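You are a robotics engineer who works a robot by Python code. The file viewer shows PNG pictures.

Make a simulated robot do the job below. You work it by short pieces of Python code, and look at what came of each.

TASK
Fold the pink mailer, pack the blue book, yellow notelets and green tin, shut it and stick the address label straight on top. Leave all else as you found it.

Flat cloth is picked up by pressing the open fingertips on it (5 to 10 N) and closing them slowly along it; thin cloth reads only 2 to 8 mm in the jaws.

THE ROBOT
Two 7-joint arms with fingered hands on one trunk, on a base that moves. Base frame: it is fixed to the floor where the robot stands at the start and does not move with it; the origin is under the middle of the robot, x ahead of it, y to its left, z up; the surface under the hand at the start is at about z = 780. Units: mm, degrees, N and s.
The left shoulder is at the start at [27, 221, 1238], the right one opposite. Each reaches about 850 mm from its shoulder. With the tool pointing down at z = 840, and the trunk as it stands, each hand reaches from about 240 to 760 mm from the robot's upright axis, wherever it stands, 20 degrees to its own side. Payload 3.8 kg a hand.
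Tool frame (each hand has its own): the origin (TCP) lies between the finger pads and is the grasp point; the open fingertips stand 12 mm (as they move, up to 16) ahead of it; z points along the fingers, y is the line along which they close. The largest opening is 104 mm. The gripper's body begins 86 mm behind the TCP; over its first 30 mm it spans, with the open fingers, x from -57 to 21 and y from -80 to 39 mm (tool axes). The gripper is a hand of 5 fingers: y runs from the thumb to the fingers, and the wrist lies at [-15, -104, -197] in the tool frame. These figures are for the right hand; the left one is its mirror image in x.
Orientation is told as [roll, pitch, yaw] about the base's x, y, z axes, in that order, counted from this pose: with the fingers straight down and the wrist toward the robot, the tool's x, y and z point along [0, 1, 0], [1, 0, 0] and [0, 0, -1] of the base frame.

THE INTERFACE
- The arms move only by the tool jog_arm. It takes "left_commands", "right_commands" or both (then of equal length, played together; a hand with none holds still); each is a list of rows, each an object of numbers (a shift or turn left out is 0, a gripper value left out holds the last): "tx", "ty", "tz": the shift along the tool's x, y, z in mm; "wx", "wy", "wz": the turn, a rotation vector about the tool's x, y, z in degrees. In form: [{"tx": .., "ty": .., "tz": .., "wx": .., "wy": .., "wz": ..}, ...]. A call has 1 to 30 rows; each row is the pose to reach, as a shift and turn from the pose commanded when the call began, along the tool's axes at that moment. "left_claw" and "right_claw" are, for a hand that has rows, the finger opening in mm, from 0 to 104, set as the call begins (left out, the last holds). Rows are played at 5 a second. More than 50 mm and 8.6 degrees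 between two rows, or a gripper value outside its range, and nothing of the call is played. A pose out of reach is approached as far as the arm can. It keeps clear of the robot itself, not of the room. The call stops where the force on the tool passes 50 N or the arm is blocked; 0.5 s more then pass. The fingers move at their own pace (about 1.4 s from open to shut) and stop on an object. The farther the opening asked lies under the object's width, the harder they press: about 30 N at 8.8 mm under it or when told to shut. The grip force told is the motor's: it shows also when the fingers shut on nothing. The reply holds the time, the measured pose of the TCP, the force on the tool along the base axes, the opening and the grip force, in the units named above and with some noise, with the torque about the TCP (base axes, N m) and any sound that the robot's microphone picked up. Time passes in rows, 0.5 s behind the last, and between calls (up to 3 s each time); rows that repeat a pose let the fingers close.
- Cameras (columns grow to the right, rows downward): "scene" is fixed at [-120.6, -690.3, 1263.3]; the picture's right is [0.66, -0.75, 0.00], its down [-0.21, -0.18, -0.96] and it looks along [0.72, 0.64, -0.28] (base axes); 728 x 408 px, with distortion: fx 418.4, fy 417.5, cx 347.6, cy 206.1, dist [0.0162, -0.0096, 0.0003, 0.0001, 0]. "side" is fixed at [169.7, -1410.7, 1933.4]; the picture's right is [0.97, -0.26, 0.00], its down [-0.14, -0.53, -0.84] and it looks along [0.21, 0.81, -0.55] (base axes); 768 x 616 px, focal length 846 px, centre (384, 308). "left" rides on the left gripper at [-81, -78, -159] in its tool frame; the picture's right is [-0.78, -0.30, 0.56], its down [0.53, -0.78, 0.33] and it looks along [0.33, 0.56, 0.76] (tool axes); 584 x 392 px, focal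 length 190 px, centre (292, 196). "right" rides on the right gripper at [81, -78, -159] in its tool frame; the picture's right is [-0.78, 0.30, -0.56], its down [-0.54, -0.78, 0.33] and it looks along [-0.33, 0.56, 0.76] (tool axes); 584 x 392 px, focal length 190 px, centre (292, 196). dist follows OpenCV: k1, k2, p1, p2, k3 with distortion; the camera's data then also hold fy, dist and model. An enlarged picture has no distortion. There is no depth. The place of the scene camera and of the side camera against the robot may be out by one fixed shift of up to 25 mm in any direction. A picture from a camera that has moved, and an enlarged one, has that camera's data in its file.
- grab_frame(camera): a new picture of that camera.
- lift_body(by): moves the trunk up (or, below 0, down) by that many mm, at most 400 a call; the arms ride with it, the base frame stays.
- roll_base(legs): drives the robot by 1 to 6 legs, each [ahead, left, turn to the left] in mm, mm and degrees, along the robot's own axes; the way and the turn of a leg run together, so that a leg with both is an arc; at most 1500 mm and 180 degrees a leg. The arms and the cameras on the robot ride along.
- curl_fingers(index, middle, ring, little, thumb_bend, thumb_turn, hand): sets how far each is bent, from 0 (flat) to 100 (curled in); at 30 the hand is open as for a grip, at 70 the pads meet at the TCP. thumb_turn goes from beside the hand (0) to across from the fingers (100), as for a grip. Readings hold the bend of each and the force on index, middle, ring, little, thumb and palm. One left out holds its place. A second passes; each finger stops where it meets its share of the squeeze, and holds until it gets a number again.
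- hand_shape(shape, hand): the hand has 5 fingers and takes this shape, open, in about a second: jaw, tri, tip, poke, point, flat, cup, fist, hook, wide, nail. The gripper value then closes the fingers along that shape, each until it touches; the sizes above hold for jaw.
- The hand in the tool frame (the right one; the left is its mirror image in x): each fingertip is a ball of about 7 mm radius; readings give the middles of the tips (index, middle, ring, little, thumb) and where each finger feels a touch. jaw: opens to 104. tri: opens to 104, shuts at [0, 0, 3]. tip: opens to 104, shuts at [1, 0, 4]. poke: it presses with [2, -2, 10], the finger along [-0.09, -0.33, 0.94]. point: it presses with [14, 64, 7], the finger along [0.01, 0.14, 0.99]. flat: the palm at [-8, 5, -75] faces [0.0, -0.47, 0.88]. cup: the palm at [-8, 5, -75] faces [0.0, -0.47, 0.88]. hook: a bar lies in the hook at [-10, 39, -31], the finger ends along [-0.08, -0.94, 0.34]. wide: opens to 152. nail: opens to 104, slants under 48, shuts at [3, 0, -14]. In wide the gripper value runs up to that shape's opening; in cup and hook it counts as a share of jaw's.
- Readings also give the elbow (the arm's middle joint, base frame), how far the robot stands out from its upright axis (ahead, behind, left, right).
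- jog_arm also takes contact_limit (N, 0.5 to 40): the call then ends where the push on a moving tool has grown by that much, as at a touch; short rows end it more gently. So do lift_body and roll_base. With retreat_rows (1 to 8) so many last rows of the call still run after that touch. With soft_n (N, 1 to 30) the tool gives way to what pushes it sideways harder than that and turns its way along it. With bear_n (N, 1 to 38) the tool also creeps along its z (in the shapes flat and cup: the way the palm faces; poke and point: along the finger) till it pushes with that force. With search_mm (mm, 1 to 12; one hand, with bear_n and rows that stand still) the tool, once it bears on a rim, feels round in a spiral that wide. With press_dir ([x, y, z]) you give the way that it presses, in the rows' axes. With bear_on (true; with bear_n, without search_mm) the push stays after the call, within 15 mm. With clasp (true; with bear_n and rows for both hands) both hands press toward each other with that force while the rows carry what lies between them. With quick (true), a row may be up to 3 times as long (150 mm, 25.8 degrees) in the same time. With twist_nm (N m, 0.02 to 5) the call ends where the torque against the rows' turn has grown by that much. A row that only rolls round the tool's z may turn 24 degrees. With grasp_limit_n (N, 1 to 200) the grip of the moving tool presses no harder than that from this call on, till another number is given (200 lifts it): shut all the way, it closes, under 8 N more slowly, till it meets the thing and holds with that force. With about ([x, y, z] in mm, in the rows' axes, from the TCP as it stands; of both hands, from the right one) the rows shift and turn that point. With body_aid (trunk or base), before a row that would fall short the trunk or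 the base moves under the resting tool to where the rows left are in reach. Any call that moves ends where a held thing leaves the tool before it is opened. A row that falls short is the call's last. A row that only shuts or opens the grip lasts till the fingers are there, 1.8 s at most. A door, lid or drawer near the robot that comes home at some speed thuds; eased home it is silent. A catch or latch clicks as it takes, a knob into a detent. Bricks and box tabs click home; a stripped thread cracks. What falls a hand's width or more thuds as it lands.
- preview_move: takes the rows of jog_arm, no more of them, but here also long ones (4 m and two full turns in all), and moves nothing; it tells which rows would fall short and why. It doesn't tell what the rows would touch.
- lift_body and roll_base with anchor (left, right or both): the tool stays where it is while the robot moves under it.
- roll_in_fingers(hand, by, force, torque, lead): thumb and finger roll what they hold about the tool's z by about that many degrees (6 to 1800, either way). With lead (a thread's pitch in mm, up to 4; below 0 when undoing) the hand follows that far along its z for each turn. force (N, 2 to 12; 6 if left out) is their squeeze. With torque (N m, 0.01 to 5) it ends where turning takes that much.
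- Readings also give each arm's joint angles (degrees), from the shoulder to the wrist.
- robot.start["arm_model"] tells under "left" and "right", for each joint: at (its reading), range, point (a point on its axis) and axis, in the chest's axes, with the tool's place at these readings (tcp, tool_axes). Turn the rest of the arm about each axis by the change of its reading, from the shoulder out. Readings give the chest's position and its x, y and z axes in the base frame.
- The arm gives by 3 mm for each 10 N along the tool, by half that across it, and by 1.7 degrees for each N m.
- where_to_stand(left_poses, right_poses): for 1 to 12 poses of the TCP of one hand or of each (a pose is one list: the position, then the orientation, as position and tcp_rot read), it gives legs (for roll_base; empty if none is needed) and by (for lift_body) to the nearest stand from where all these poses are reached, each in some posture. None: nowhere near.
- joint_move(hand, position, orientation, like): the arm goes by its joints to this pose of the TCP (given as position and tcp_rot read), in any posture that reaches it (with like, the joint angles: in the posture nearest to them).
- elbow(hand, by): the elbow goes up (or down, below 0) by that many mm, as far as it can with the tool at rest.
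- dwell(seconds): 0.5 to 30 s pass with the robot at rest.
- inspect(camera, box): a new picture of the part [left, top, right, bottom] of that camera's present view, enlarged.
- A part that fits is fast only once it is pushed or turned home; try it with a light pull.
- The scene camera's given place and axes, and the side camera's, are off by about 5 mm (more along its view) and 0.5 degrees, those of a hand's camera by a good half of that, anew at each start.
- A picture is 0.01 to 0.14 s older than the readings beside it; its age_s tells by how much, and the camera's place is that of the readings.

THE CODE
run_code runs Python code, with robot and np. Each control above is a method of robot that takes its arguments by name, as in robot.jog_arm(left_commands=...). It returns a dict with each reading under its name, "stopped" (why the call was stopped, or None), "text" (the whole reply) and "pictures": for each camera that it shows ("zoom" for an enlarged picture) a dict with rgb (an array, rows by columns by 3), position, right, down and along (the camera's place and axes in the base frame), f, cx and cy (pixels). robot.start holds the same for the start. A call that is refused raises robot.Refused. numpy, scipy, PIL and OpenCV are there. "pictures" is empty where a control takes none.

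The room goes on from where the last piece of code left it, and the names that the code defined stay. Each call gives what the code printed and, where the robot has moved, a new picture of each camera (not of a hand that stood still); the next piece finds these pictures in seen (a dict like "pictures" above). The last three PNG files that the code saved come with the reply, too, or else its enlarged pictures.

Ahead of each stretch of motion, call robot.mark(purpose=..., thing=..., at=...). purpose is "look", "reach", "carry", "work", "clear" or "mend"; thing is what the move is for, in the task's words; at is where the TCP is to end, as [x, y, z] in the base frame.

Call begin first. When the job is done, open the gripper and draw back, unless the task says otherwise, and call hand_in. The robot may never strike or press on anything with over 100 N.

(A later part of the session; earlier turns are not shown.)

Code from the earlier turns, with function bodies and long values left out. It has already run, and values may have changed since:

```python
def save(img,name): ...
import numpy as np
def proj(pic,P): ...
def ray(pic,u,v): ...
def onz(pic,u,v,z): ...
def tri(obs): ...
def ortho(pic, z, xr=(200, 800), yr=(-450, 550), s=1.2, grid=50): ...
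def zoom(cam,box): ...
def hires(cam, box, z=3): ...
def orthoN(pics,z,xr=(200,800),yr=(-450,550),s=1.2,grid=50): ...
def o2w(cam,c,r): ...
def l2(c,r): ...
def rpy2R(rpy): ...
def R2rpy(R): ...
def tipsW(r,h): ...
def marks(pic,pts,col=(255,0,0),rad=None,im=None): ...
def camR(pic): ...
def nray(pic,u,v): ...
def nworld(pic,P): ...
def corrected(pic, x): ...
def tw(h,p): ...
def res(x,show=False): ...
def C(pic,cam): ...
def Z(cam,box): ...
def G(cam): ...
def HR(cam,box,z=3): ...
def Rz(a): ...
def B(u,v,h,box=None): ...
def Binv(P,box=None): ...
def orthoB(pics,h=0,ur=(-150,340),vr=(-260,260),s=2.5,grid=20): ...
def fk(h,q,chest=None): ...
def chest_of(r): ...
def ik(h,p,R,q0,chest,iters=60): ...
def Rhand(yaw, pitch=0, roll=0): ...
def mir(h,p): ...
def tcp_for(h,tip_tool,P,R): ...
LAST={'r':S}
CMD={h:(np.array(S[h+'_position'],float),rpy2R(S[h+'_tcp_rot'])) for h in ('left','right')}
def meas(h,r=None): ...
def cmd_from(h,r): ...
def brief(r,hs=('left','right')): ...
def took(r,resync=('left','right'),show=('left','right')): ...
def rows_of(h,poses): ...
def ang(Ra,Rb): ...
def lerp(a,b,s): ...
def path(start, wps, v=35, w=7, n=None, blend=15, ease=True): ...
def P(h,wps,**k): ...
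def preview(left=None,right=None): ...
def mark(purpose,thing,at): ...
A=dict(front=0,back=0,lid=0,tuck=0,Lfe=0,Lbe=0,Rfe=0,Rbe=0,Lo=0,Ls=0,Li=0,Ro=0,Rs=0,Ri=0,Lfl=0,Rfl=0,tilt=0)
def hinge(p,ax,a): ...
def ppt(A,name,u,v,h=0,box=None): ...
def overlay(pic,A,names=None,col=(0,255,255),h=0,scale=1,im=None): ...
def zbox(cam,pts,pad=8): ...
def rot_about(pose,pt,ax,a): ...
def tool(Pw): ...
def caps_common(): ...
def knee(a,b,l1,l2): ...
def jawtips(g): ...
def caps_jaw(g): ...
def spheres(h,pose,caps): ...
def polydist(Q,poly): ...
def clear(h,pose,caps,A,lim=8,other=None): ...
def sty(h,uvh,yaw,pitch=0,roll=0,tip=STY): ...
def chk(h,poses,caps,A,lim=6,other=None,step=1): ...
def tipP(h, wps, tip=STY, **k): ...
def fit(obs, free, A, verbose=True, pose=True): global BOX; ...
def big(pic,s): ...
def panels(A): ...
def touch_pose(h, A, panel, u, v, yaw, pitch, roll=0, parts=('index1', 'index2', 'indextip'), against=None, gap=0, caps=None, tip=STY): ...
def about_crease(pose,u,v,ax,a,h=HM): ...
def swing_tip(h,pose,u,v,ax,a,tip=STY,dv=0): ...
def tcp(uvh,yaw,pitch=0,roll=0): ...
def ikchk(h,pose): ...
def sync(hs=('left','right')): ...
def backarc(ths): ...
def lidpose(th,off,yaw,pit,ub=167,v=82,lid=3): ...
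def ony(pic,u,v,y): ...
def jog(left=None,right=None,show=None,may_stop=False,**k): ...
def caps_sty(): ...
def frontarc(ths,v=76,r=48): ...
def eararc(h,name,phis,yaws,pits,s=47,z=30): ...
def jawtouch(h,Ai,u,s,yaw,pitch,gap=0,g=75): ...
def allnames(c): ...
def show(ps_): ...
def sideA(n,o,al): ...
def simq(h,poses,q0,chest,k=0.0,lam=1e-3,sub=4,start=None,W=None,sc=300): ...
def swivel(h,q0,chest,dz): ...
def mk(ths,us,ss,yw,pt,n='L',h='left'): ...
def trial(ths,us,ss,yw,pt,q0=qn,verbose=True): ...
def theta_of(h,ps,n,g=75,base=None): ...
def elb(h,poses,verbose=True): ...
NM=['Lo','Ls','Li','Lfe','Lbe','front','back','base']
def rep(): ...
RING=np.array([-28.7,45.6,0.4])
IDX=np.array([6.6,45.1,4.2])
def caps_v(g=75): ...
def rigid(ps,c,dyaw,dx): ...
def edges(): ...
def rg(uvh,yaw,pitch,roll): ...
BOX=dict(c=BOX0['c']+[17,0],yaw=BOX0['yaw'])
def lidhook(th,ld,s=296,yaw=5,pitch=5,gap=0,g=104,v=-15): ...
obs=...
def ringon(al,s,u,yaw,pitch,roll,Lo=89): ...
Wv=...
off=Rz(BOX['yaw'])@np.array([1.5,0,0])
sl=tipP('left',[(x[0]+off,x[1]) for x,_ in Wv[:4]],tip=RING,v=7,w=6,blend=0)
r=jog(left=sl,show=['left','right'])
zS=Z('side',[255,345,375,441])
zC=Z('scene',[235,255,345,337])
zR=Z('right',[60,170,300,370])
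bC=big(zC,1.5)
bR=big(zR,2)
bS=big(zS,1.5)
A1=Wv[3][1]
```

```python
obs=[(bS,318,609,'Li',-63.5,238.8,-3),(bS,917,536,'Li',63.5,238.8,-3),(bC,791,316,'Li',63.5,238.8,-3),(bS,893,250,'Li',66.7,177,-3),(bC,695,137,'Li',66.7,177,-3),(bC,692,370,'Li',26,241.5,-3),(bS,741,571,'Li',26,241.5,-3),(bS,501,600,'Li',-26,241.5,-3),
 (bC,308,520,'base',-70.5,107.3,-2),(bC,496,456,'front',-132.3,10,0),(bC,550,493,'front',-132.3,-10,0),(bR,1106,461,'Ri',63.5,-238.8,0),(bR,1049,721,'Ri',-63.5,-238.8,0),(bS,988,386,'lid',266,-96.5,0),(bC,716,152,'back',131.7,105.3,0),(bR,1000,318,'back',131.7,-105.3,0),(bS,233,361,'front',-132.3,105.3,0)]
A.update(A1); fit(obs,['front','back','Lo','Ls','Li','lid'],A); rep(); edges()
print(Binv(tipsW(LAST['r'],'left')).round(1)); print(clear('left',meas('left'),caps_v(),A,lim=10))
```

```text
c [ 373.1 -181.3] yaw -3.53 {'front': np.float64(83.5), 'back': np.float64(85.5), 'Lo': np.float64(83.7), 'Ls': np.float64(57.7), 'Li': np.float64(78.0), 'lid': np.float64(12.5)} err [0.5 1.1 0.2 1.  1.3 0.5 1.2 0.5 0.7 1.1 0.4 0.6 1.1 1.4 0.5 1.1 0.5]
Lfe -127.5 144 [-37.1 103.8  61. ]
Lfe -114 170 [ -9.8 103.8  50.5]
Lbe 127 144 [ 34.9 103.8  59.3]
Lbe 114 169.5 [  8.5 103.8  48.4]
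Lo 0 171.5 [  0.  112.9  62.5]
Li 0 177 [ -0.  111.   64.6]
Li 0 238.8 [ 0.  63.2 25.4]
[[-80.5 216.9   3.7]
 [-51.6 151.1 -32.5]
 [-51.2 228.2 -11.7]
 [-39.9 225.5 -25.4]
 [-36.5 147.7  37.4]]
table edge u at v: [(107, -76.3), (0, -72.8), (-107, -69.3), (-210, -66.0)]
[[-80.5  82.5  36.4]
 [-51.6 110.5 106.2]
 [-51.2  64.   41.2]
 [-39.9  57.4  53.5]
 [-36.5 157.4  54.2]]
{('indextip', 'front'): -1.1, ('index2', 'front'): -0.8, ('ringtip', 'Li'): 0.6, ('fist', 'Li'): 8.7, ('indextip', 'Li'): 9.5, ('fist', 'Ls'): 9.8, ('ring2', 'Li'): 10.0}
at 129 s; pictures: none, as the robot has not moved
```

```python
sync(('left',))
tg=sty('left',(-79,78,34),-106,5,0,IDX)
print(Binv(tg[0]).round(1),Binv(tg[0]+tg[1]@mir('left',RING)).round(1),clear('left',tg,caps_v(),dict(A,Lo=85,Li=82),lim=6))
sl=tipP('left',[tg],tip=IDX,v=7,w=5,blend=0); o=elb('left',sl); print(len(sl))
mark('work','left side wall of the pink mailer',sl[-1][0])
r=jog(left=sl,show=['left','right']); print(Binv(tipsW(r,'left')).round(1),r['left_touch'])
zS=Z('side',[255,345,375,441]); zC=Z('scene',[235,255,345,337]); zL=Z('left',[190,150,370,330])
save(big(zL,2)['rgb'],'l.png'); save(big(zS,1.5)['rgb'],'s.png'); save(big(zC,1.5)['rgb'],'c.png')
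```

```text
[-60.4 119.   42.1] [-45.3  67.5  37.7] {('index2', 'front'): -4.8, ('indextip', 'front'): -3.3, ('ringtip', 'Li'): 0.3, ('fist', 'Li'): 1.0, ('fist', 'Ls'): 1.7, ('fist', 'Lfe'): 5.5}
left elbow x 78.0 90.0 y 178.0 181.0 z 1007.0 1014.0 q end [ 32.  23. -37.  88.  66. -90. -74.] margin [ 98.  46. 106.  55.  98.  22.  93.]
4
t 130.2 stopped: None
  left p [320.3, -58.9, 825.8] uvh [-60.2 118.9  42.2] rot [0.1, 4.8, -109.9] F [-0.9, -0.1, 2.5] gap 75.2 grip 1.4 ff [0.9, 0.0, 1.4, 0.0, 0.1, 0.0] q [32, 23, -37, 88, 66, -90, -75]
  right p [379.8, -195.5, 1009.0] uvh [  7.6 -13.8 225.4] rot [0.0, -5.1, 0.2] F [0.2, -0.3, 0.7] gap 99.2 grip 0.0 ff [0.9, 0.0, 0.1, 0.0, 0.0, 0.0] q [71, 39, -75, 120, 35, -88, 74]
  | left joints allow a turn about the tool's z of: [120.0, -130.0]
  | stops so far: 1
[[-78.8  77.3  34.7]
 [-50.5 118.2  99.7]
 [-45.8  66.7  38.8]
 [-32.8  63.4  50.7]
 [-47.5 162.   43.1]] [[0.1, 45.0, -18.3], None, [26.7, 42.6, 3.9], None, None]
at 130 s; pictures: scene, left, side, l.png, s.png, c.png
```

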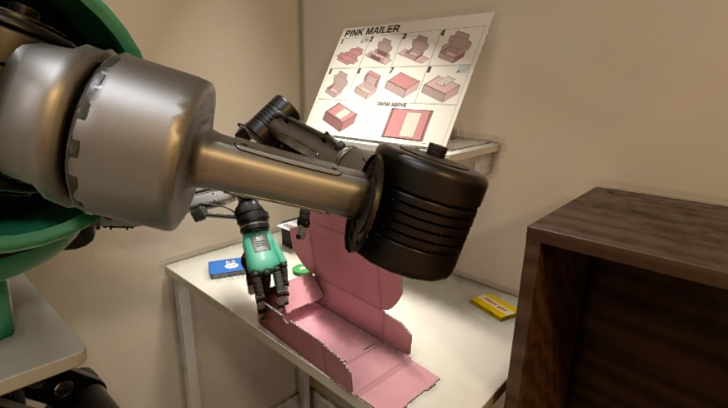

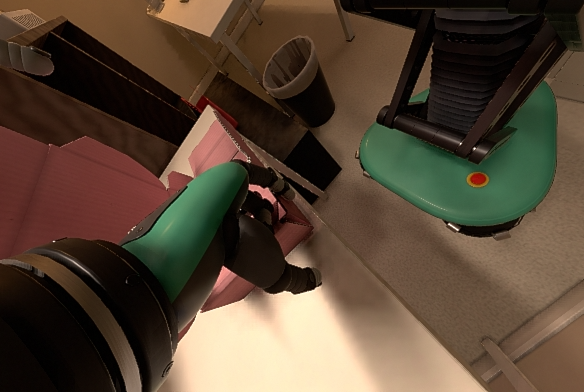

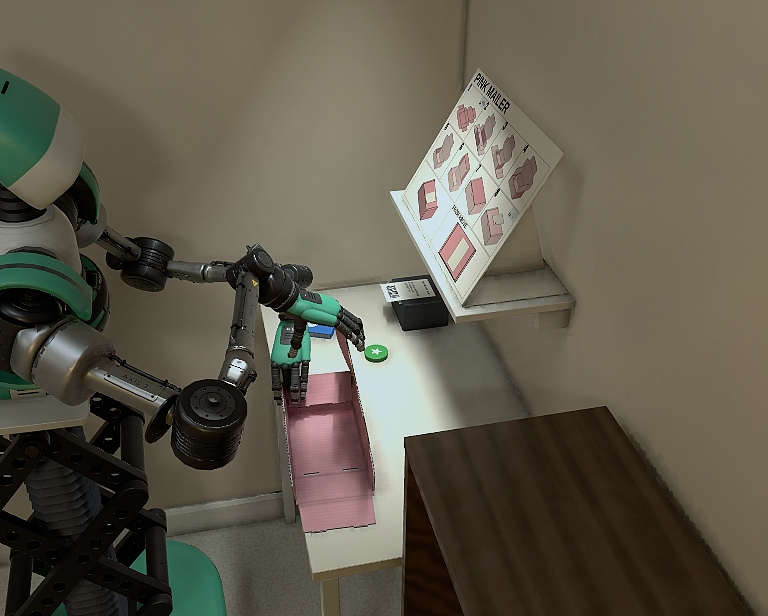

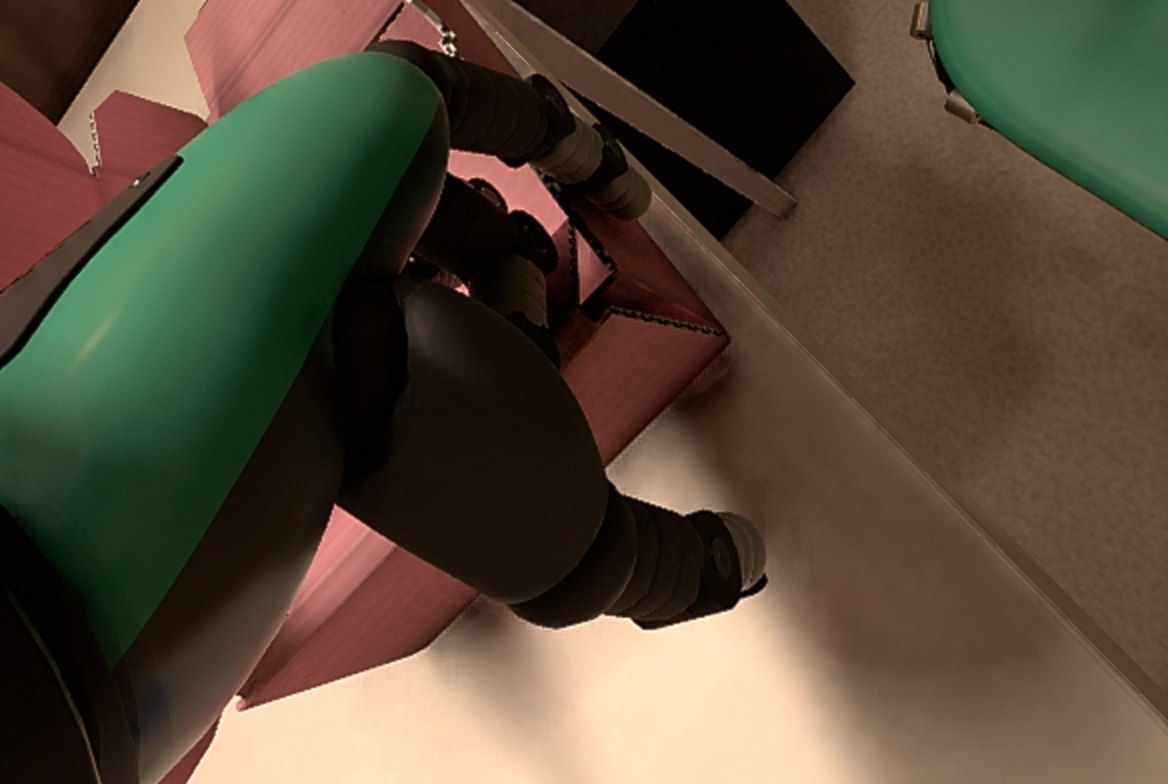

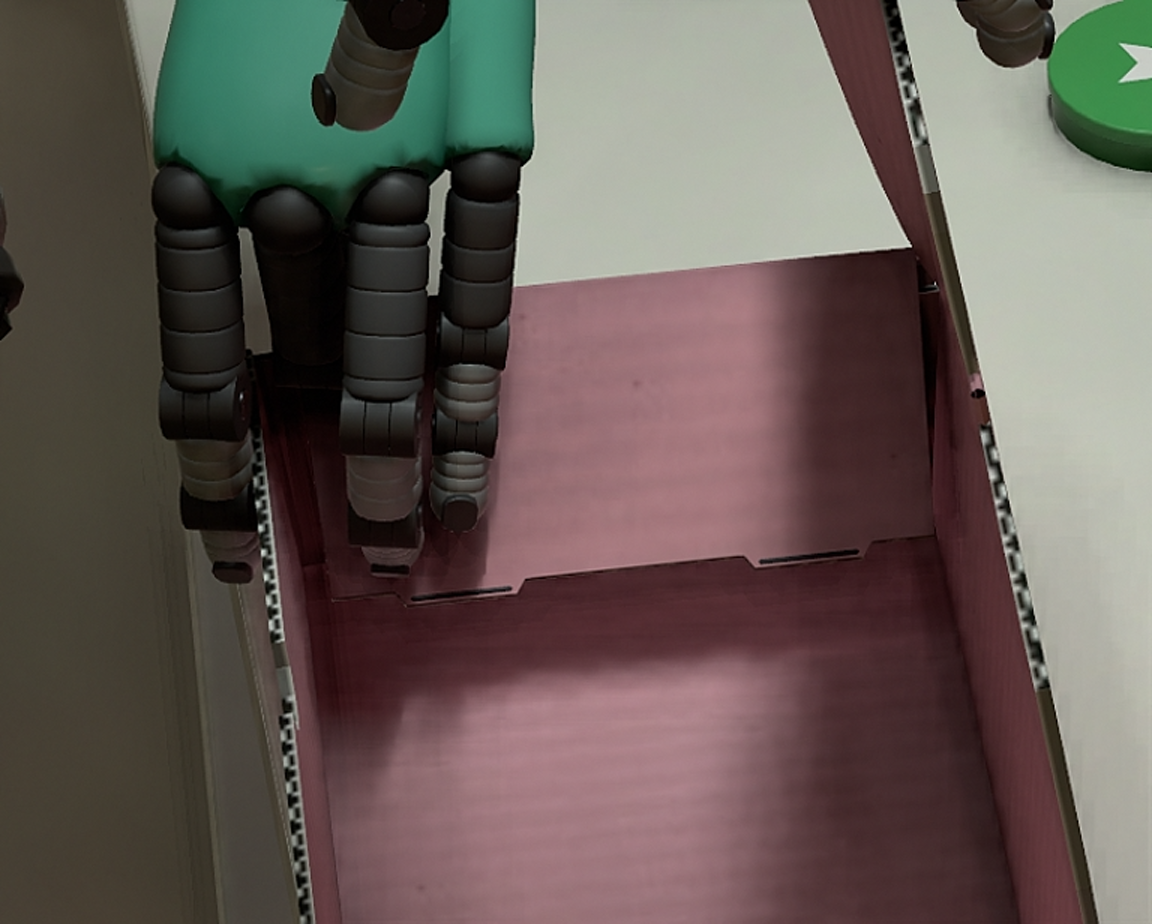

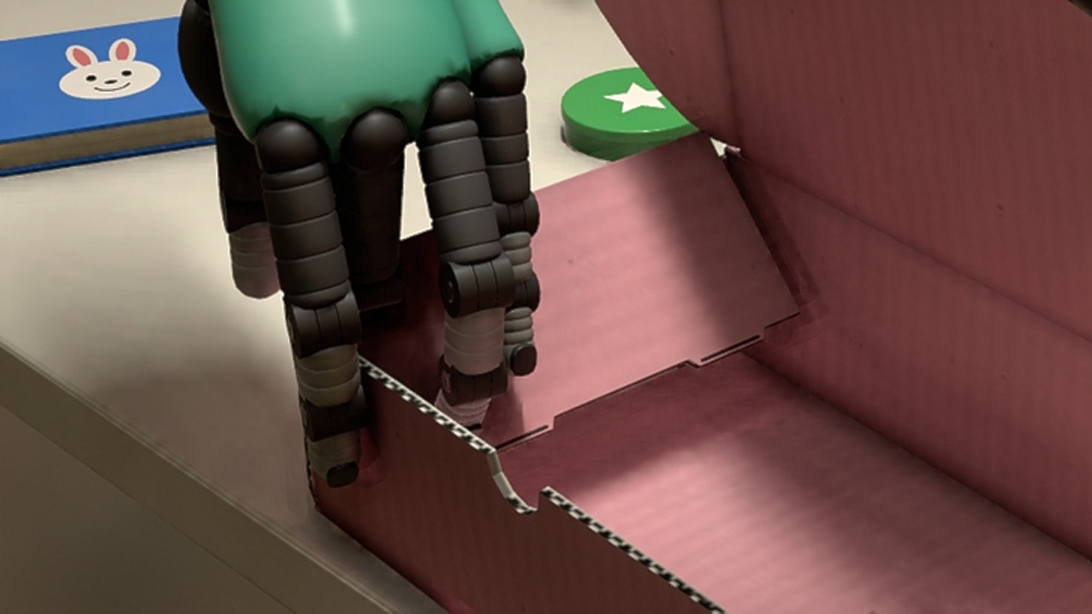

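```python
r=took(robot.curl_fingers(ring=70,thumb_bend=76,hand='left'),resync=()); print(r['left_bend'],Binv(tipsW(r,'left')).round(1),r['left_touch'])
zS=Z('side',[255,345,375,441]); zC=Z('scene',[235,255,345,337]); zL=Z('left',[190,150,370,330])
bS=big(zS,1.5); bC=big(zC,1.5); bL=big(zL,2)
save(bL['rgb'],'l.png'); save(bS['rgb'],'s.png'); save(bC['rgb'],'c.png')
```

```text
t 131.5 stopped: None
  left p [319.1, -58.3, 825.7] uvh [-61.4 119.4  42.1] rot [0.3, 4.8, -110.0] F [-2.1, 0.1, 0.9] gap 24.3 grip 10.8 ff [0.2, 2.6, 8.0, 0.0, 10.8, 0.0] q [32, 24, -37, 88, 66, -90, -75]
  right p [380.2, -195.5, 1009.2] uvh [  8.  -13.7 225.6] rot [0.0, -5.1, 0.2] F [0.5, -0.5, 1.4] gap 97.5 grip 0.0 ff [2.1, 0.1, 0.0, 0.0, 0.0, 0.0] q [71, 39, -75, 120, 35, -88, 74]
  | stops so far: 1
[41.0, 100.0, 43.0, 42.0, 78.0, 100.0] [[-80.   77.9  34.6]
 [-51.9 118.8  99.6]
 [-45.5  71.9  38.8]
 [-33.2  63.2  51.8]
 [-69.3 115.4  42.6]] [None, [8.3, 10.3, -27.6], [26.4, 41.6, 6.8], None, [-3.9, 11.6, -2.4]]
at 133 s; pictures: scene, left, side, l.png, s.png, c.png
```

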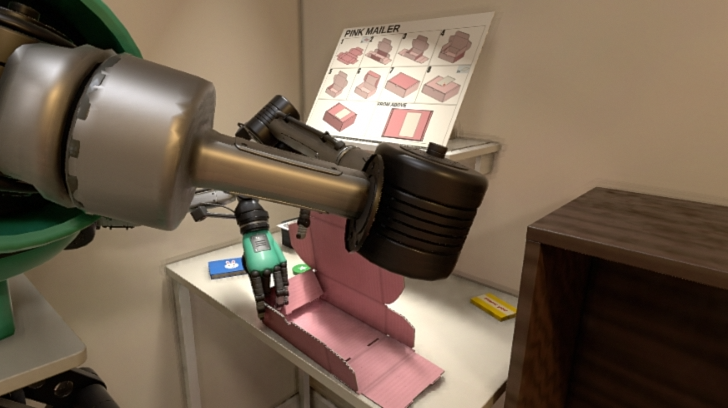

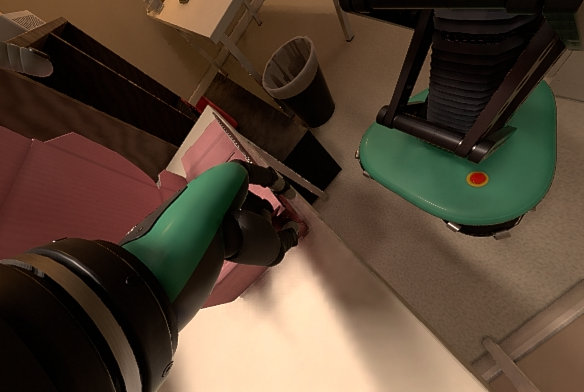

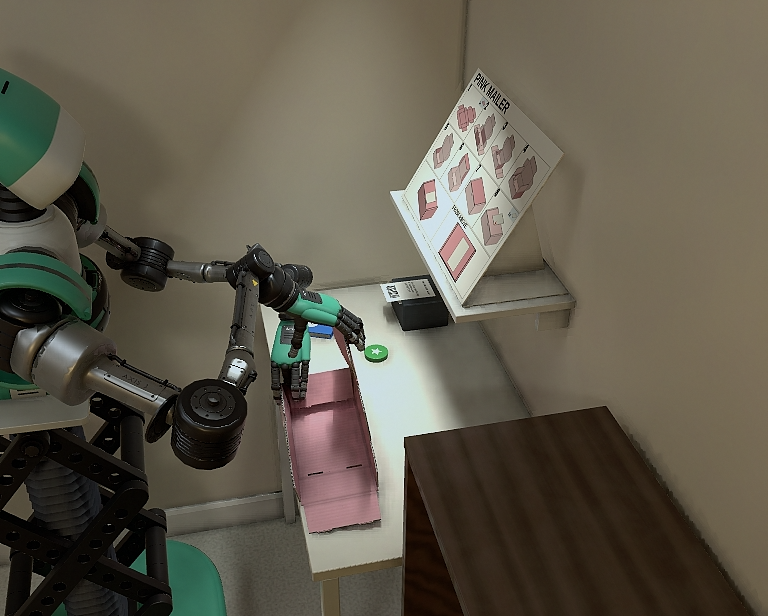

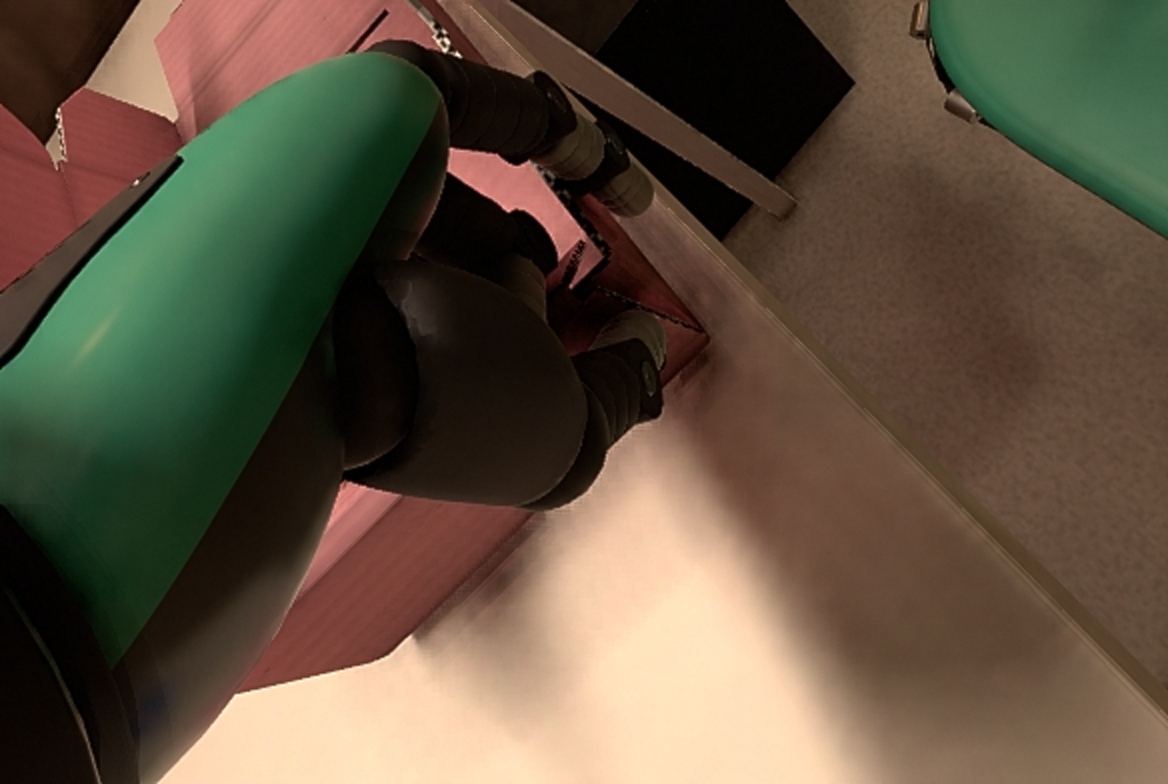

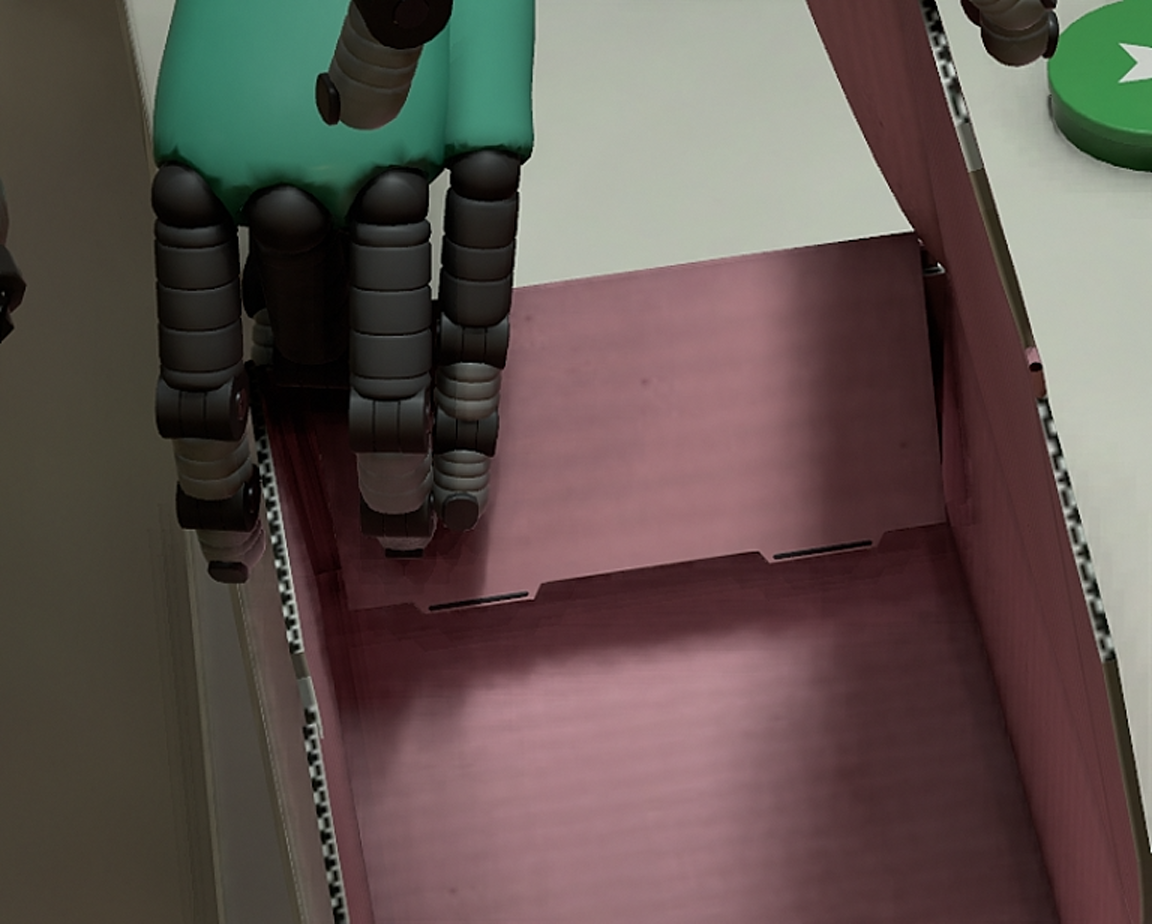

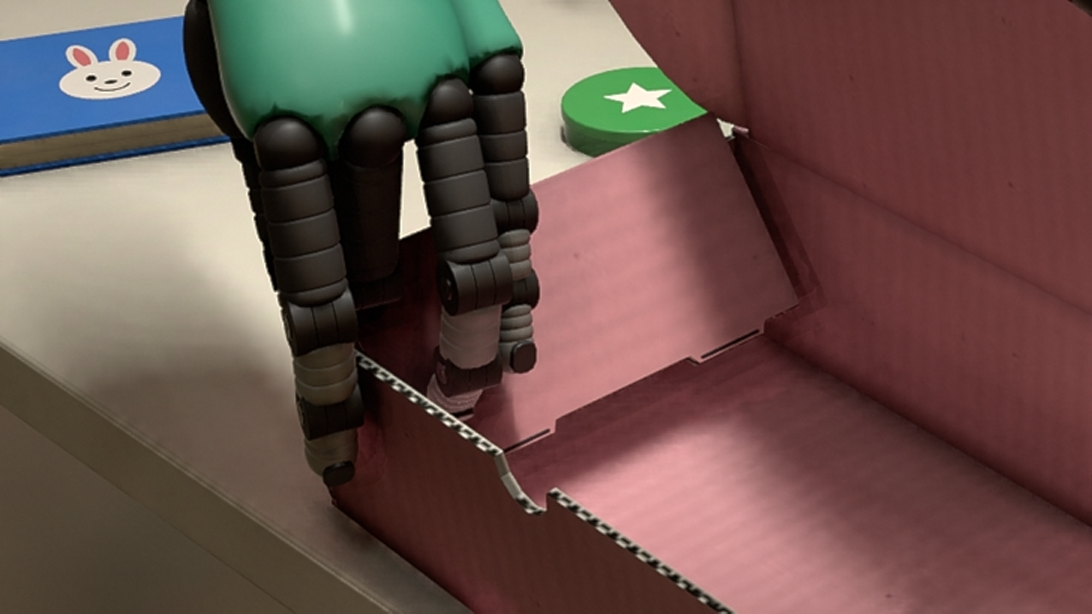

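```python
zS=Z('side',[325,358,375,398]); zC=Z('scene',[290,265,335,299]); zL=Z('left',[290,195,350,235]); zR=Z('right',[150,170,230,230])
save(big(zS,1.3)['rgb'],'s.png'); save(big(zL,2)['rgb'],'l.png'); save(big(zC,1.4)['rgb'],'c.png')
_panels_old=panels
def panels(A):
    out=_panels_old(A)
    if A.get('rx') or A.get('ry'):
        T1=hinge((0,-107.3),(1,0,0),A.get('rx',0))@hinge((-70,0),(0,-1,0),A.get('ry',0))
        out={n:(T1@t,p) for n,(t,p) in out.items()}
    return out
A.update(rx=0.01,ry=0.01)
obs=[(bS,350,610,'Li',-63.5,238.8,-3),(bS,944,521,'Li',63.5,238.8,-3),(bC,800,303,'Li',63.5,238.8,-3),(bS,917,233,'Li',66.7,177,-3),(bC,713,115,'Li',66.7,177,-3),(bC,698,365,'Li',26,241.5,-3),(bS,770,563,'Li',26,241.5,-3),(bS,534,599,'Li',-26,241.5,-3),
 (bC,331,503,'base',-70.5,107.3,-2),(bC,502,452,'front',-132.3,10,0),(bC,555,489,'front',-132.3,-10,0),(bS,1036,365,'lid',266,-96.5,0),(bC,733,128,'back',131.7,105.3,0),(bL,708,337,'base',-70.5,107.3,-2),(bL,610,258,'front',-132.3,105.3,-3),(bL,413,640,'base',70.5,107.3,-2)]
fit(obs,['front','back','Lo','Ls','Li','lid','rx','ry'],A); rep(); print(Binv(tipsW(LAST['r'],'left')).round(1))
```

```text
c [ 379.1 -181.5] yaw -4.75 {'front': np.float64(83.2), 'back': np.float64(85.3), 'Lo': np.float64(85.1), 'Ls': np.float64(52.4), 'Li': np.float64(90.7), 'lid': np.float64(7.6), 'rx': np.float64(0.1), 'ry': np.float64(2.3)} err [0.6 1.3 1.3 1.6 0.5 0.8 1.  1.4 1.  1.  0.9 0.  0.1 3.9 1.7 3.9]
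Lfe -127.5 144 [-40.  103.7  62.9]
Lfe -114 170 [-12.2 103.7  53.6]
Lbe 127 144 [ 32.7 103.7  64.1]
Lbe 114 169.5 [  6.7 103.7  52.2]
Lo 0 171.5 [ -2.6 111.1  65.8]
Li 0 177 [ -2.7 109.6  68.4]
Li 0 238.8 [-0.9 68.6 22.2]
[[-86.3 222.1  -5. ]
 [-56.5 146.8 -16.4]
 [-51.5 223.5 -10.9]
 [-38.5 219.7 -25.4]
 [-76.  191.4  18.2]]
[[-87.7  75.9  34.6]
 [-60.5 117.4  99.6]
 [-53.1  70.7  38.8]
 [-40.5  62.3  51.8]
 [-77.8 113.7  42.6]]
at 134 s; pictures: s.png, l.png, c.png
```

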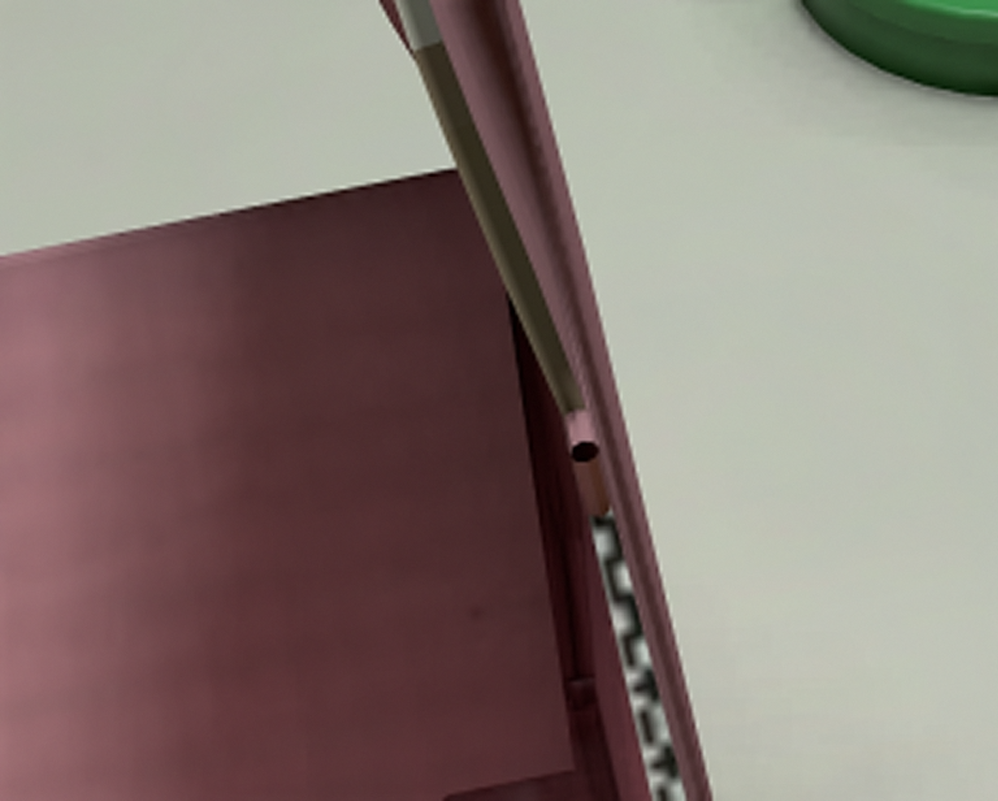

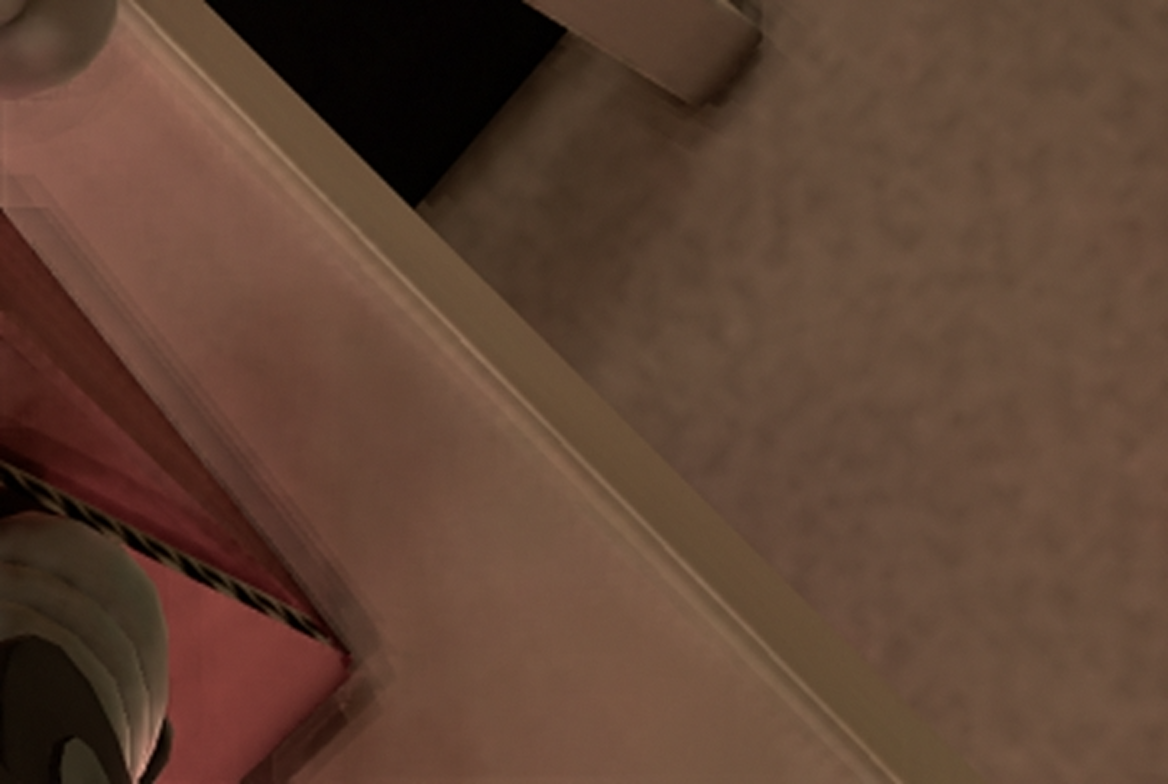

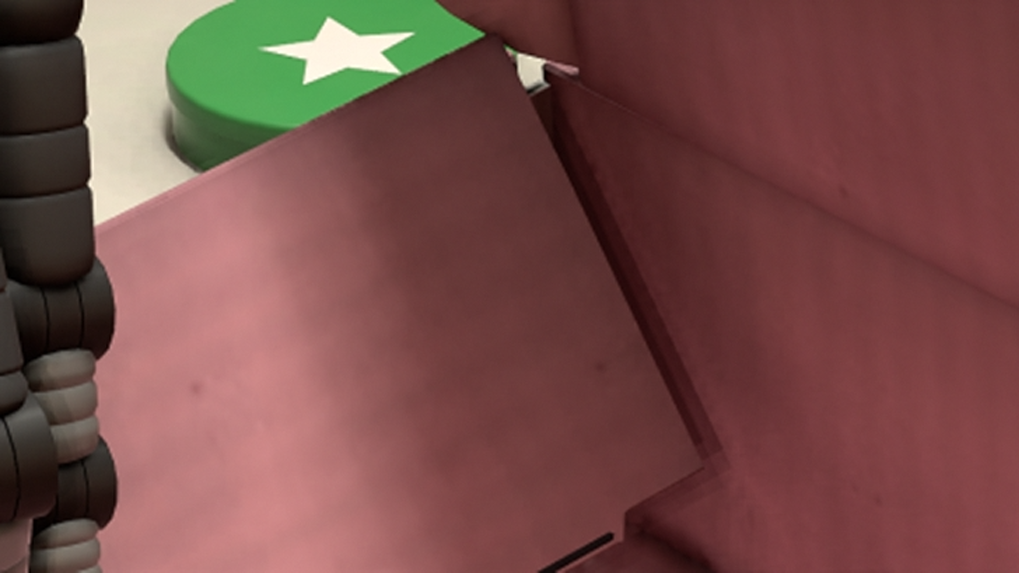

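```python
mark('mend','left side wall of the pink mailer',meas('left')[0])
r=took(robot.curl_fingers(ring=41,index=57,hand='left'),resync=()); print(r['left_bend'],Binv(tipsW(r,'left')).round(1),r['left_touch'],r['left_fingertips'])
zS=Z('side',[255,345,375,441]); zC=Z('scene',[235,255,345,337]); zL=Z('left',[240,160,330,240])
bS=big(zS,1.5); bC=big(zC,1.5); bL=big(zL,2)
save(bL['rgb'],'l.png'); save(bS['rgb'],'s.png'); save(bC['rgb'],'c.png')
```

```text
t 134.5 stopped: None
  left p [320.6, -57.9, 826.4] uvh [-68.5 118.4  42.8] rot [0.2, 5.0, -109.8] F [-0.5, 0.8, 2.2] gap 23.0 grip 5.7 ff [0.4, 5.5, 1.2, 0.0, 4.5, 0.0] q [32, 24, -37, 88, 66, -90, -75]
  right p [379.3, -195.1, 1006.7] uvh [  1.3 -13.5 223.1] rot [-0.1, -5.0, 0.2] F [-0.1, 0.1, -0.2] gap 98.0 grip 0.1 ff [0.2, 0.1, 0.0, 0.0, 0.1, 0.0] q [71, 39, -75, 120, 35, -88, 74]
  | stops so far: 1
[44.0, 100.0, 35.0, 42.0, 76.0, 100.0] [[-84.8  80.5  35.2]
 [-57.5 117.2 101.8]
 [-54.5  60.2  38.8]
 [-38.9  62.9  52.3]
 [-66.4 111.8  45.7]] [[-0.6, 42.6, -20.2], [8.8, 7.7, -28.3], [27.2, 49.3, 2.9], None, [4.8, 10.4, -4.5]] [[-5.9, 41.3, 4.0], [11.2, -6.9, -58.6], [28.7, 52.7, -0.5], [43.1, 44.9, -13.3], [3.8, 5.5, -3.4]]
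at 136 s; pictures: scene, left, side, l.png, s.png, c.png
```

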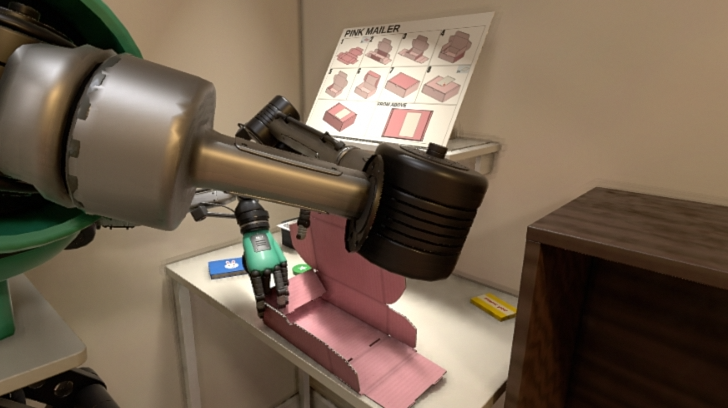

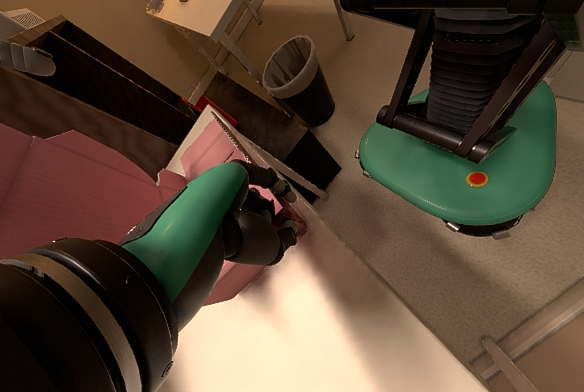

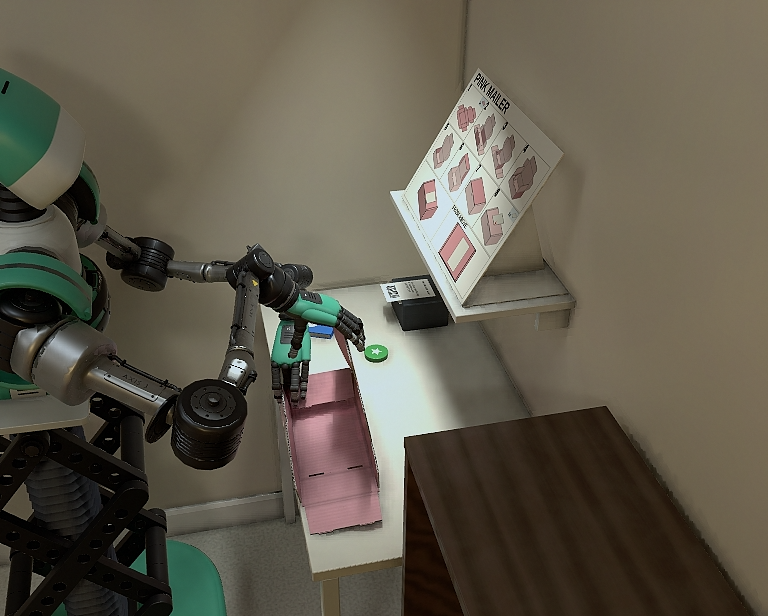

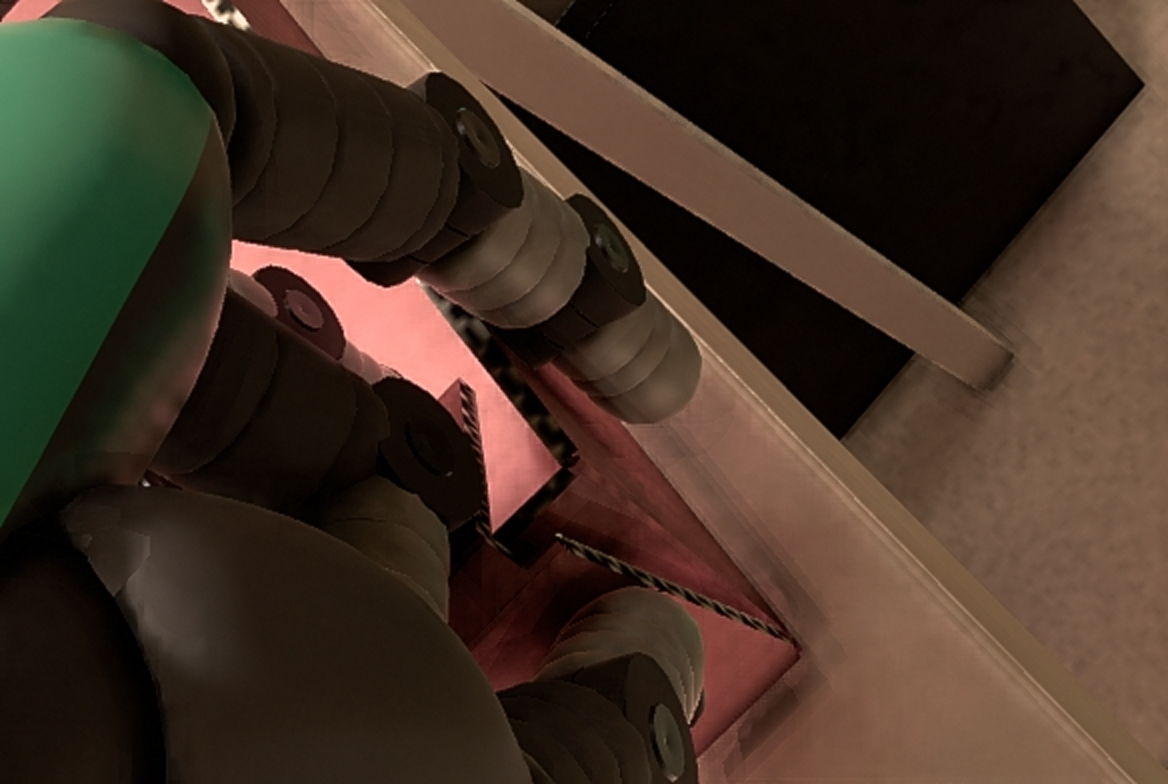

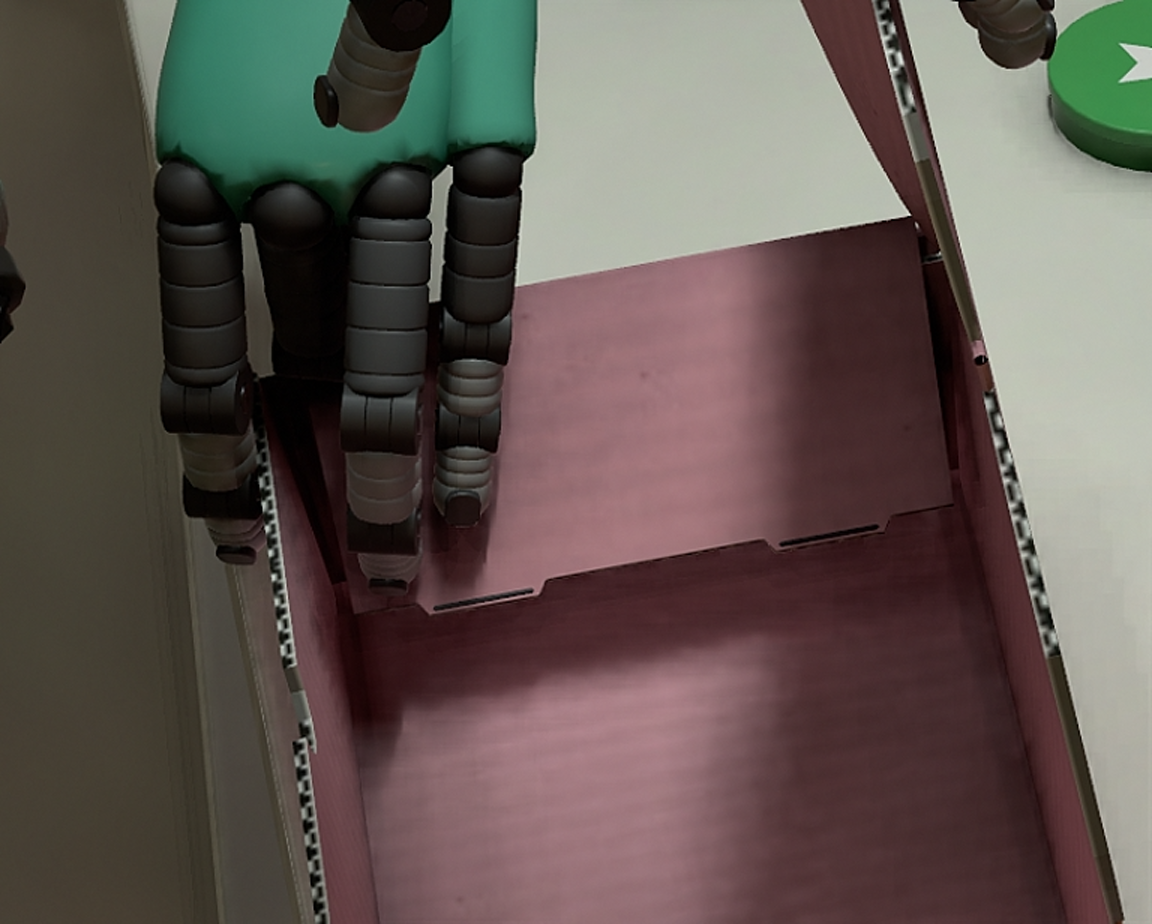

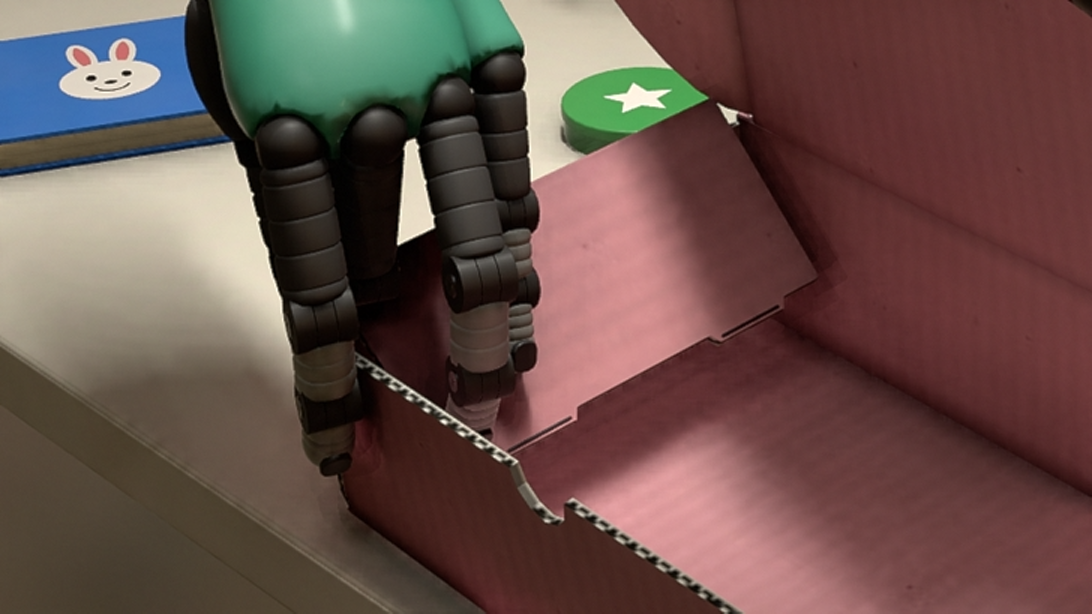

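```python
zS2=Z('side',[265,420,405,540]); zC2=Z('scene',[290,290,460,408]); zR=Z('right',[120,160,340,370])
bS2=big(zS2,1.5); bC2=big(zC2,1.5); bR=big(zR,2)
save(bS2['rgb'],'s.png'); save(bC2['rgb'],'c.png'); save(bR['rgb'],'r.png')
```

```text
at 139 s; pictures: s.png, c.png, r.png
```

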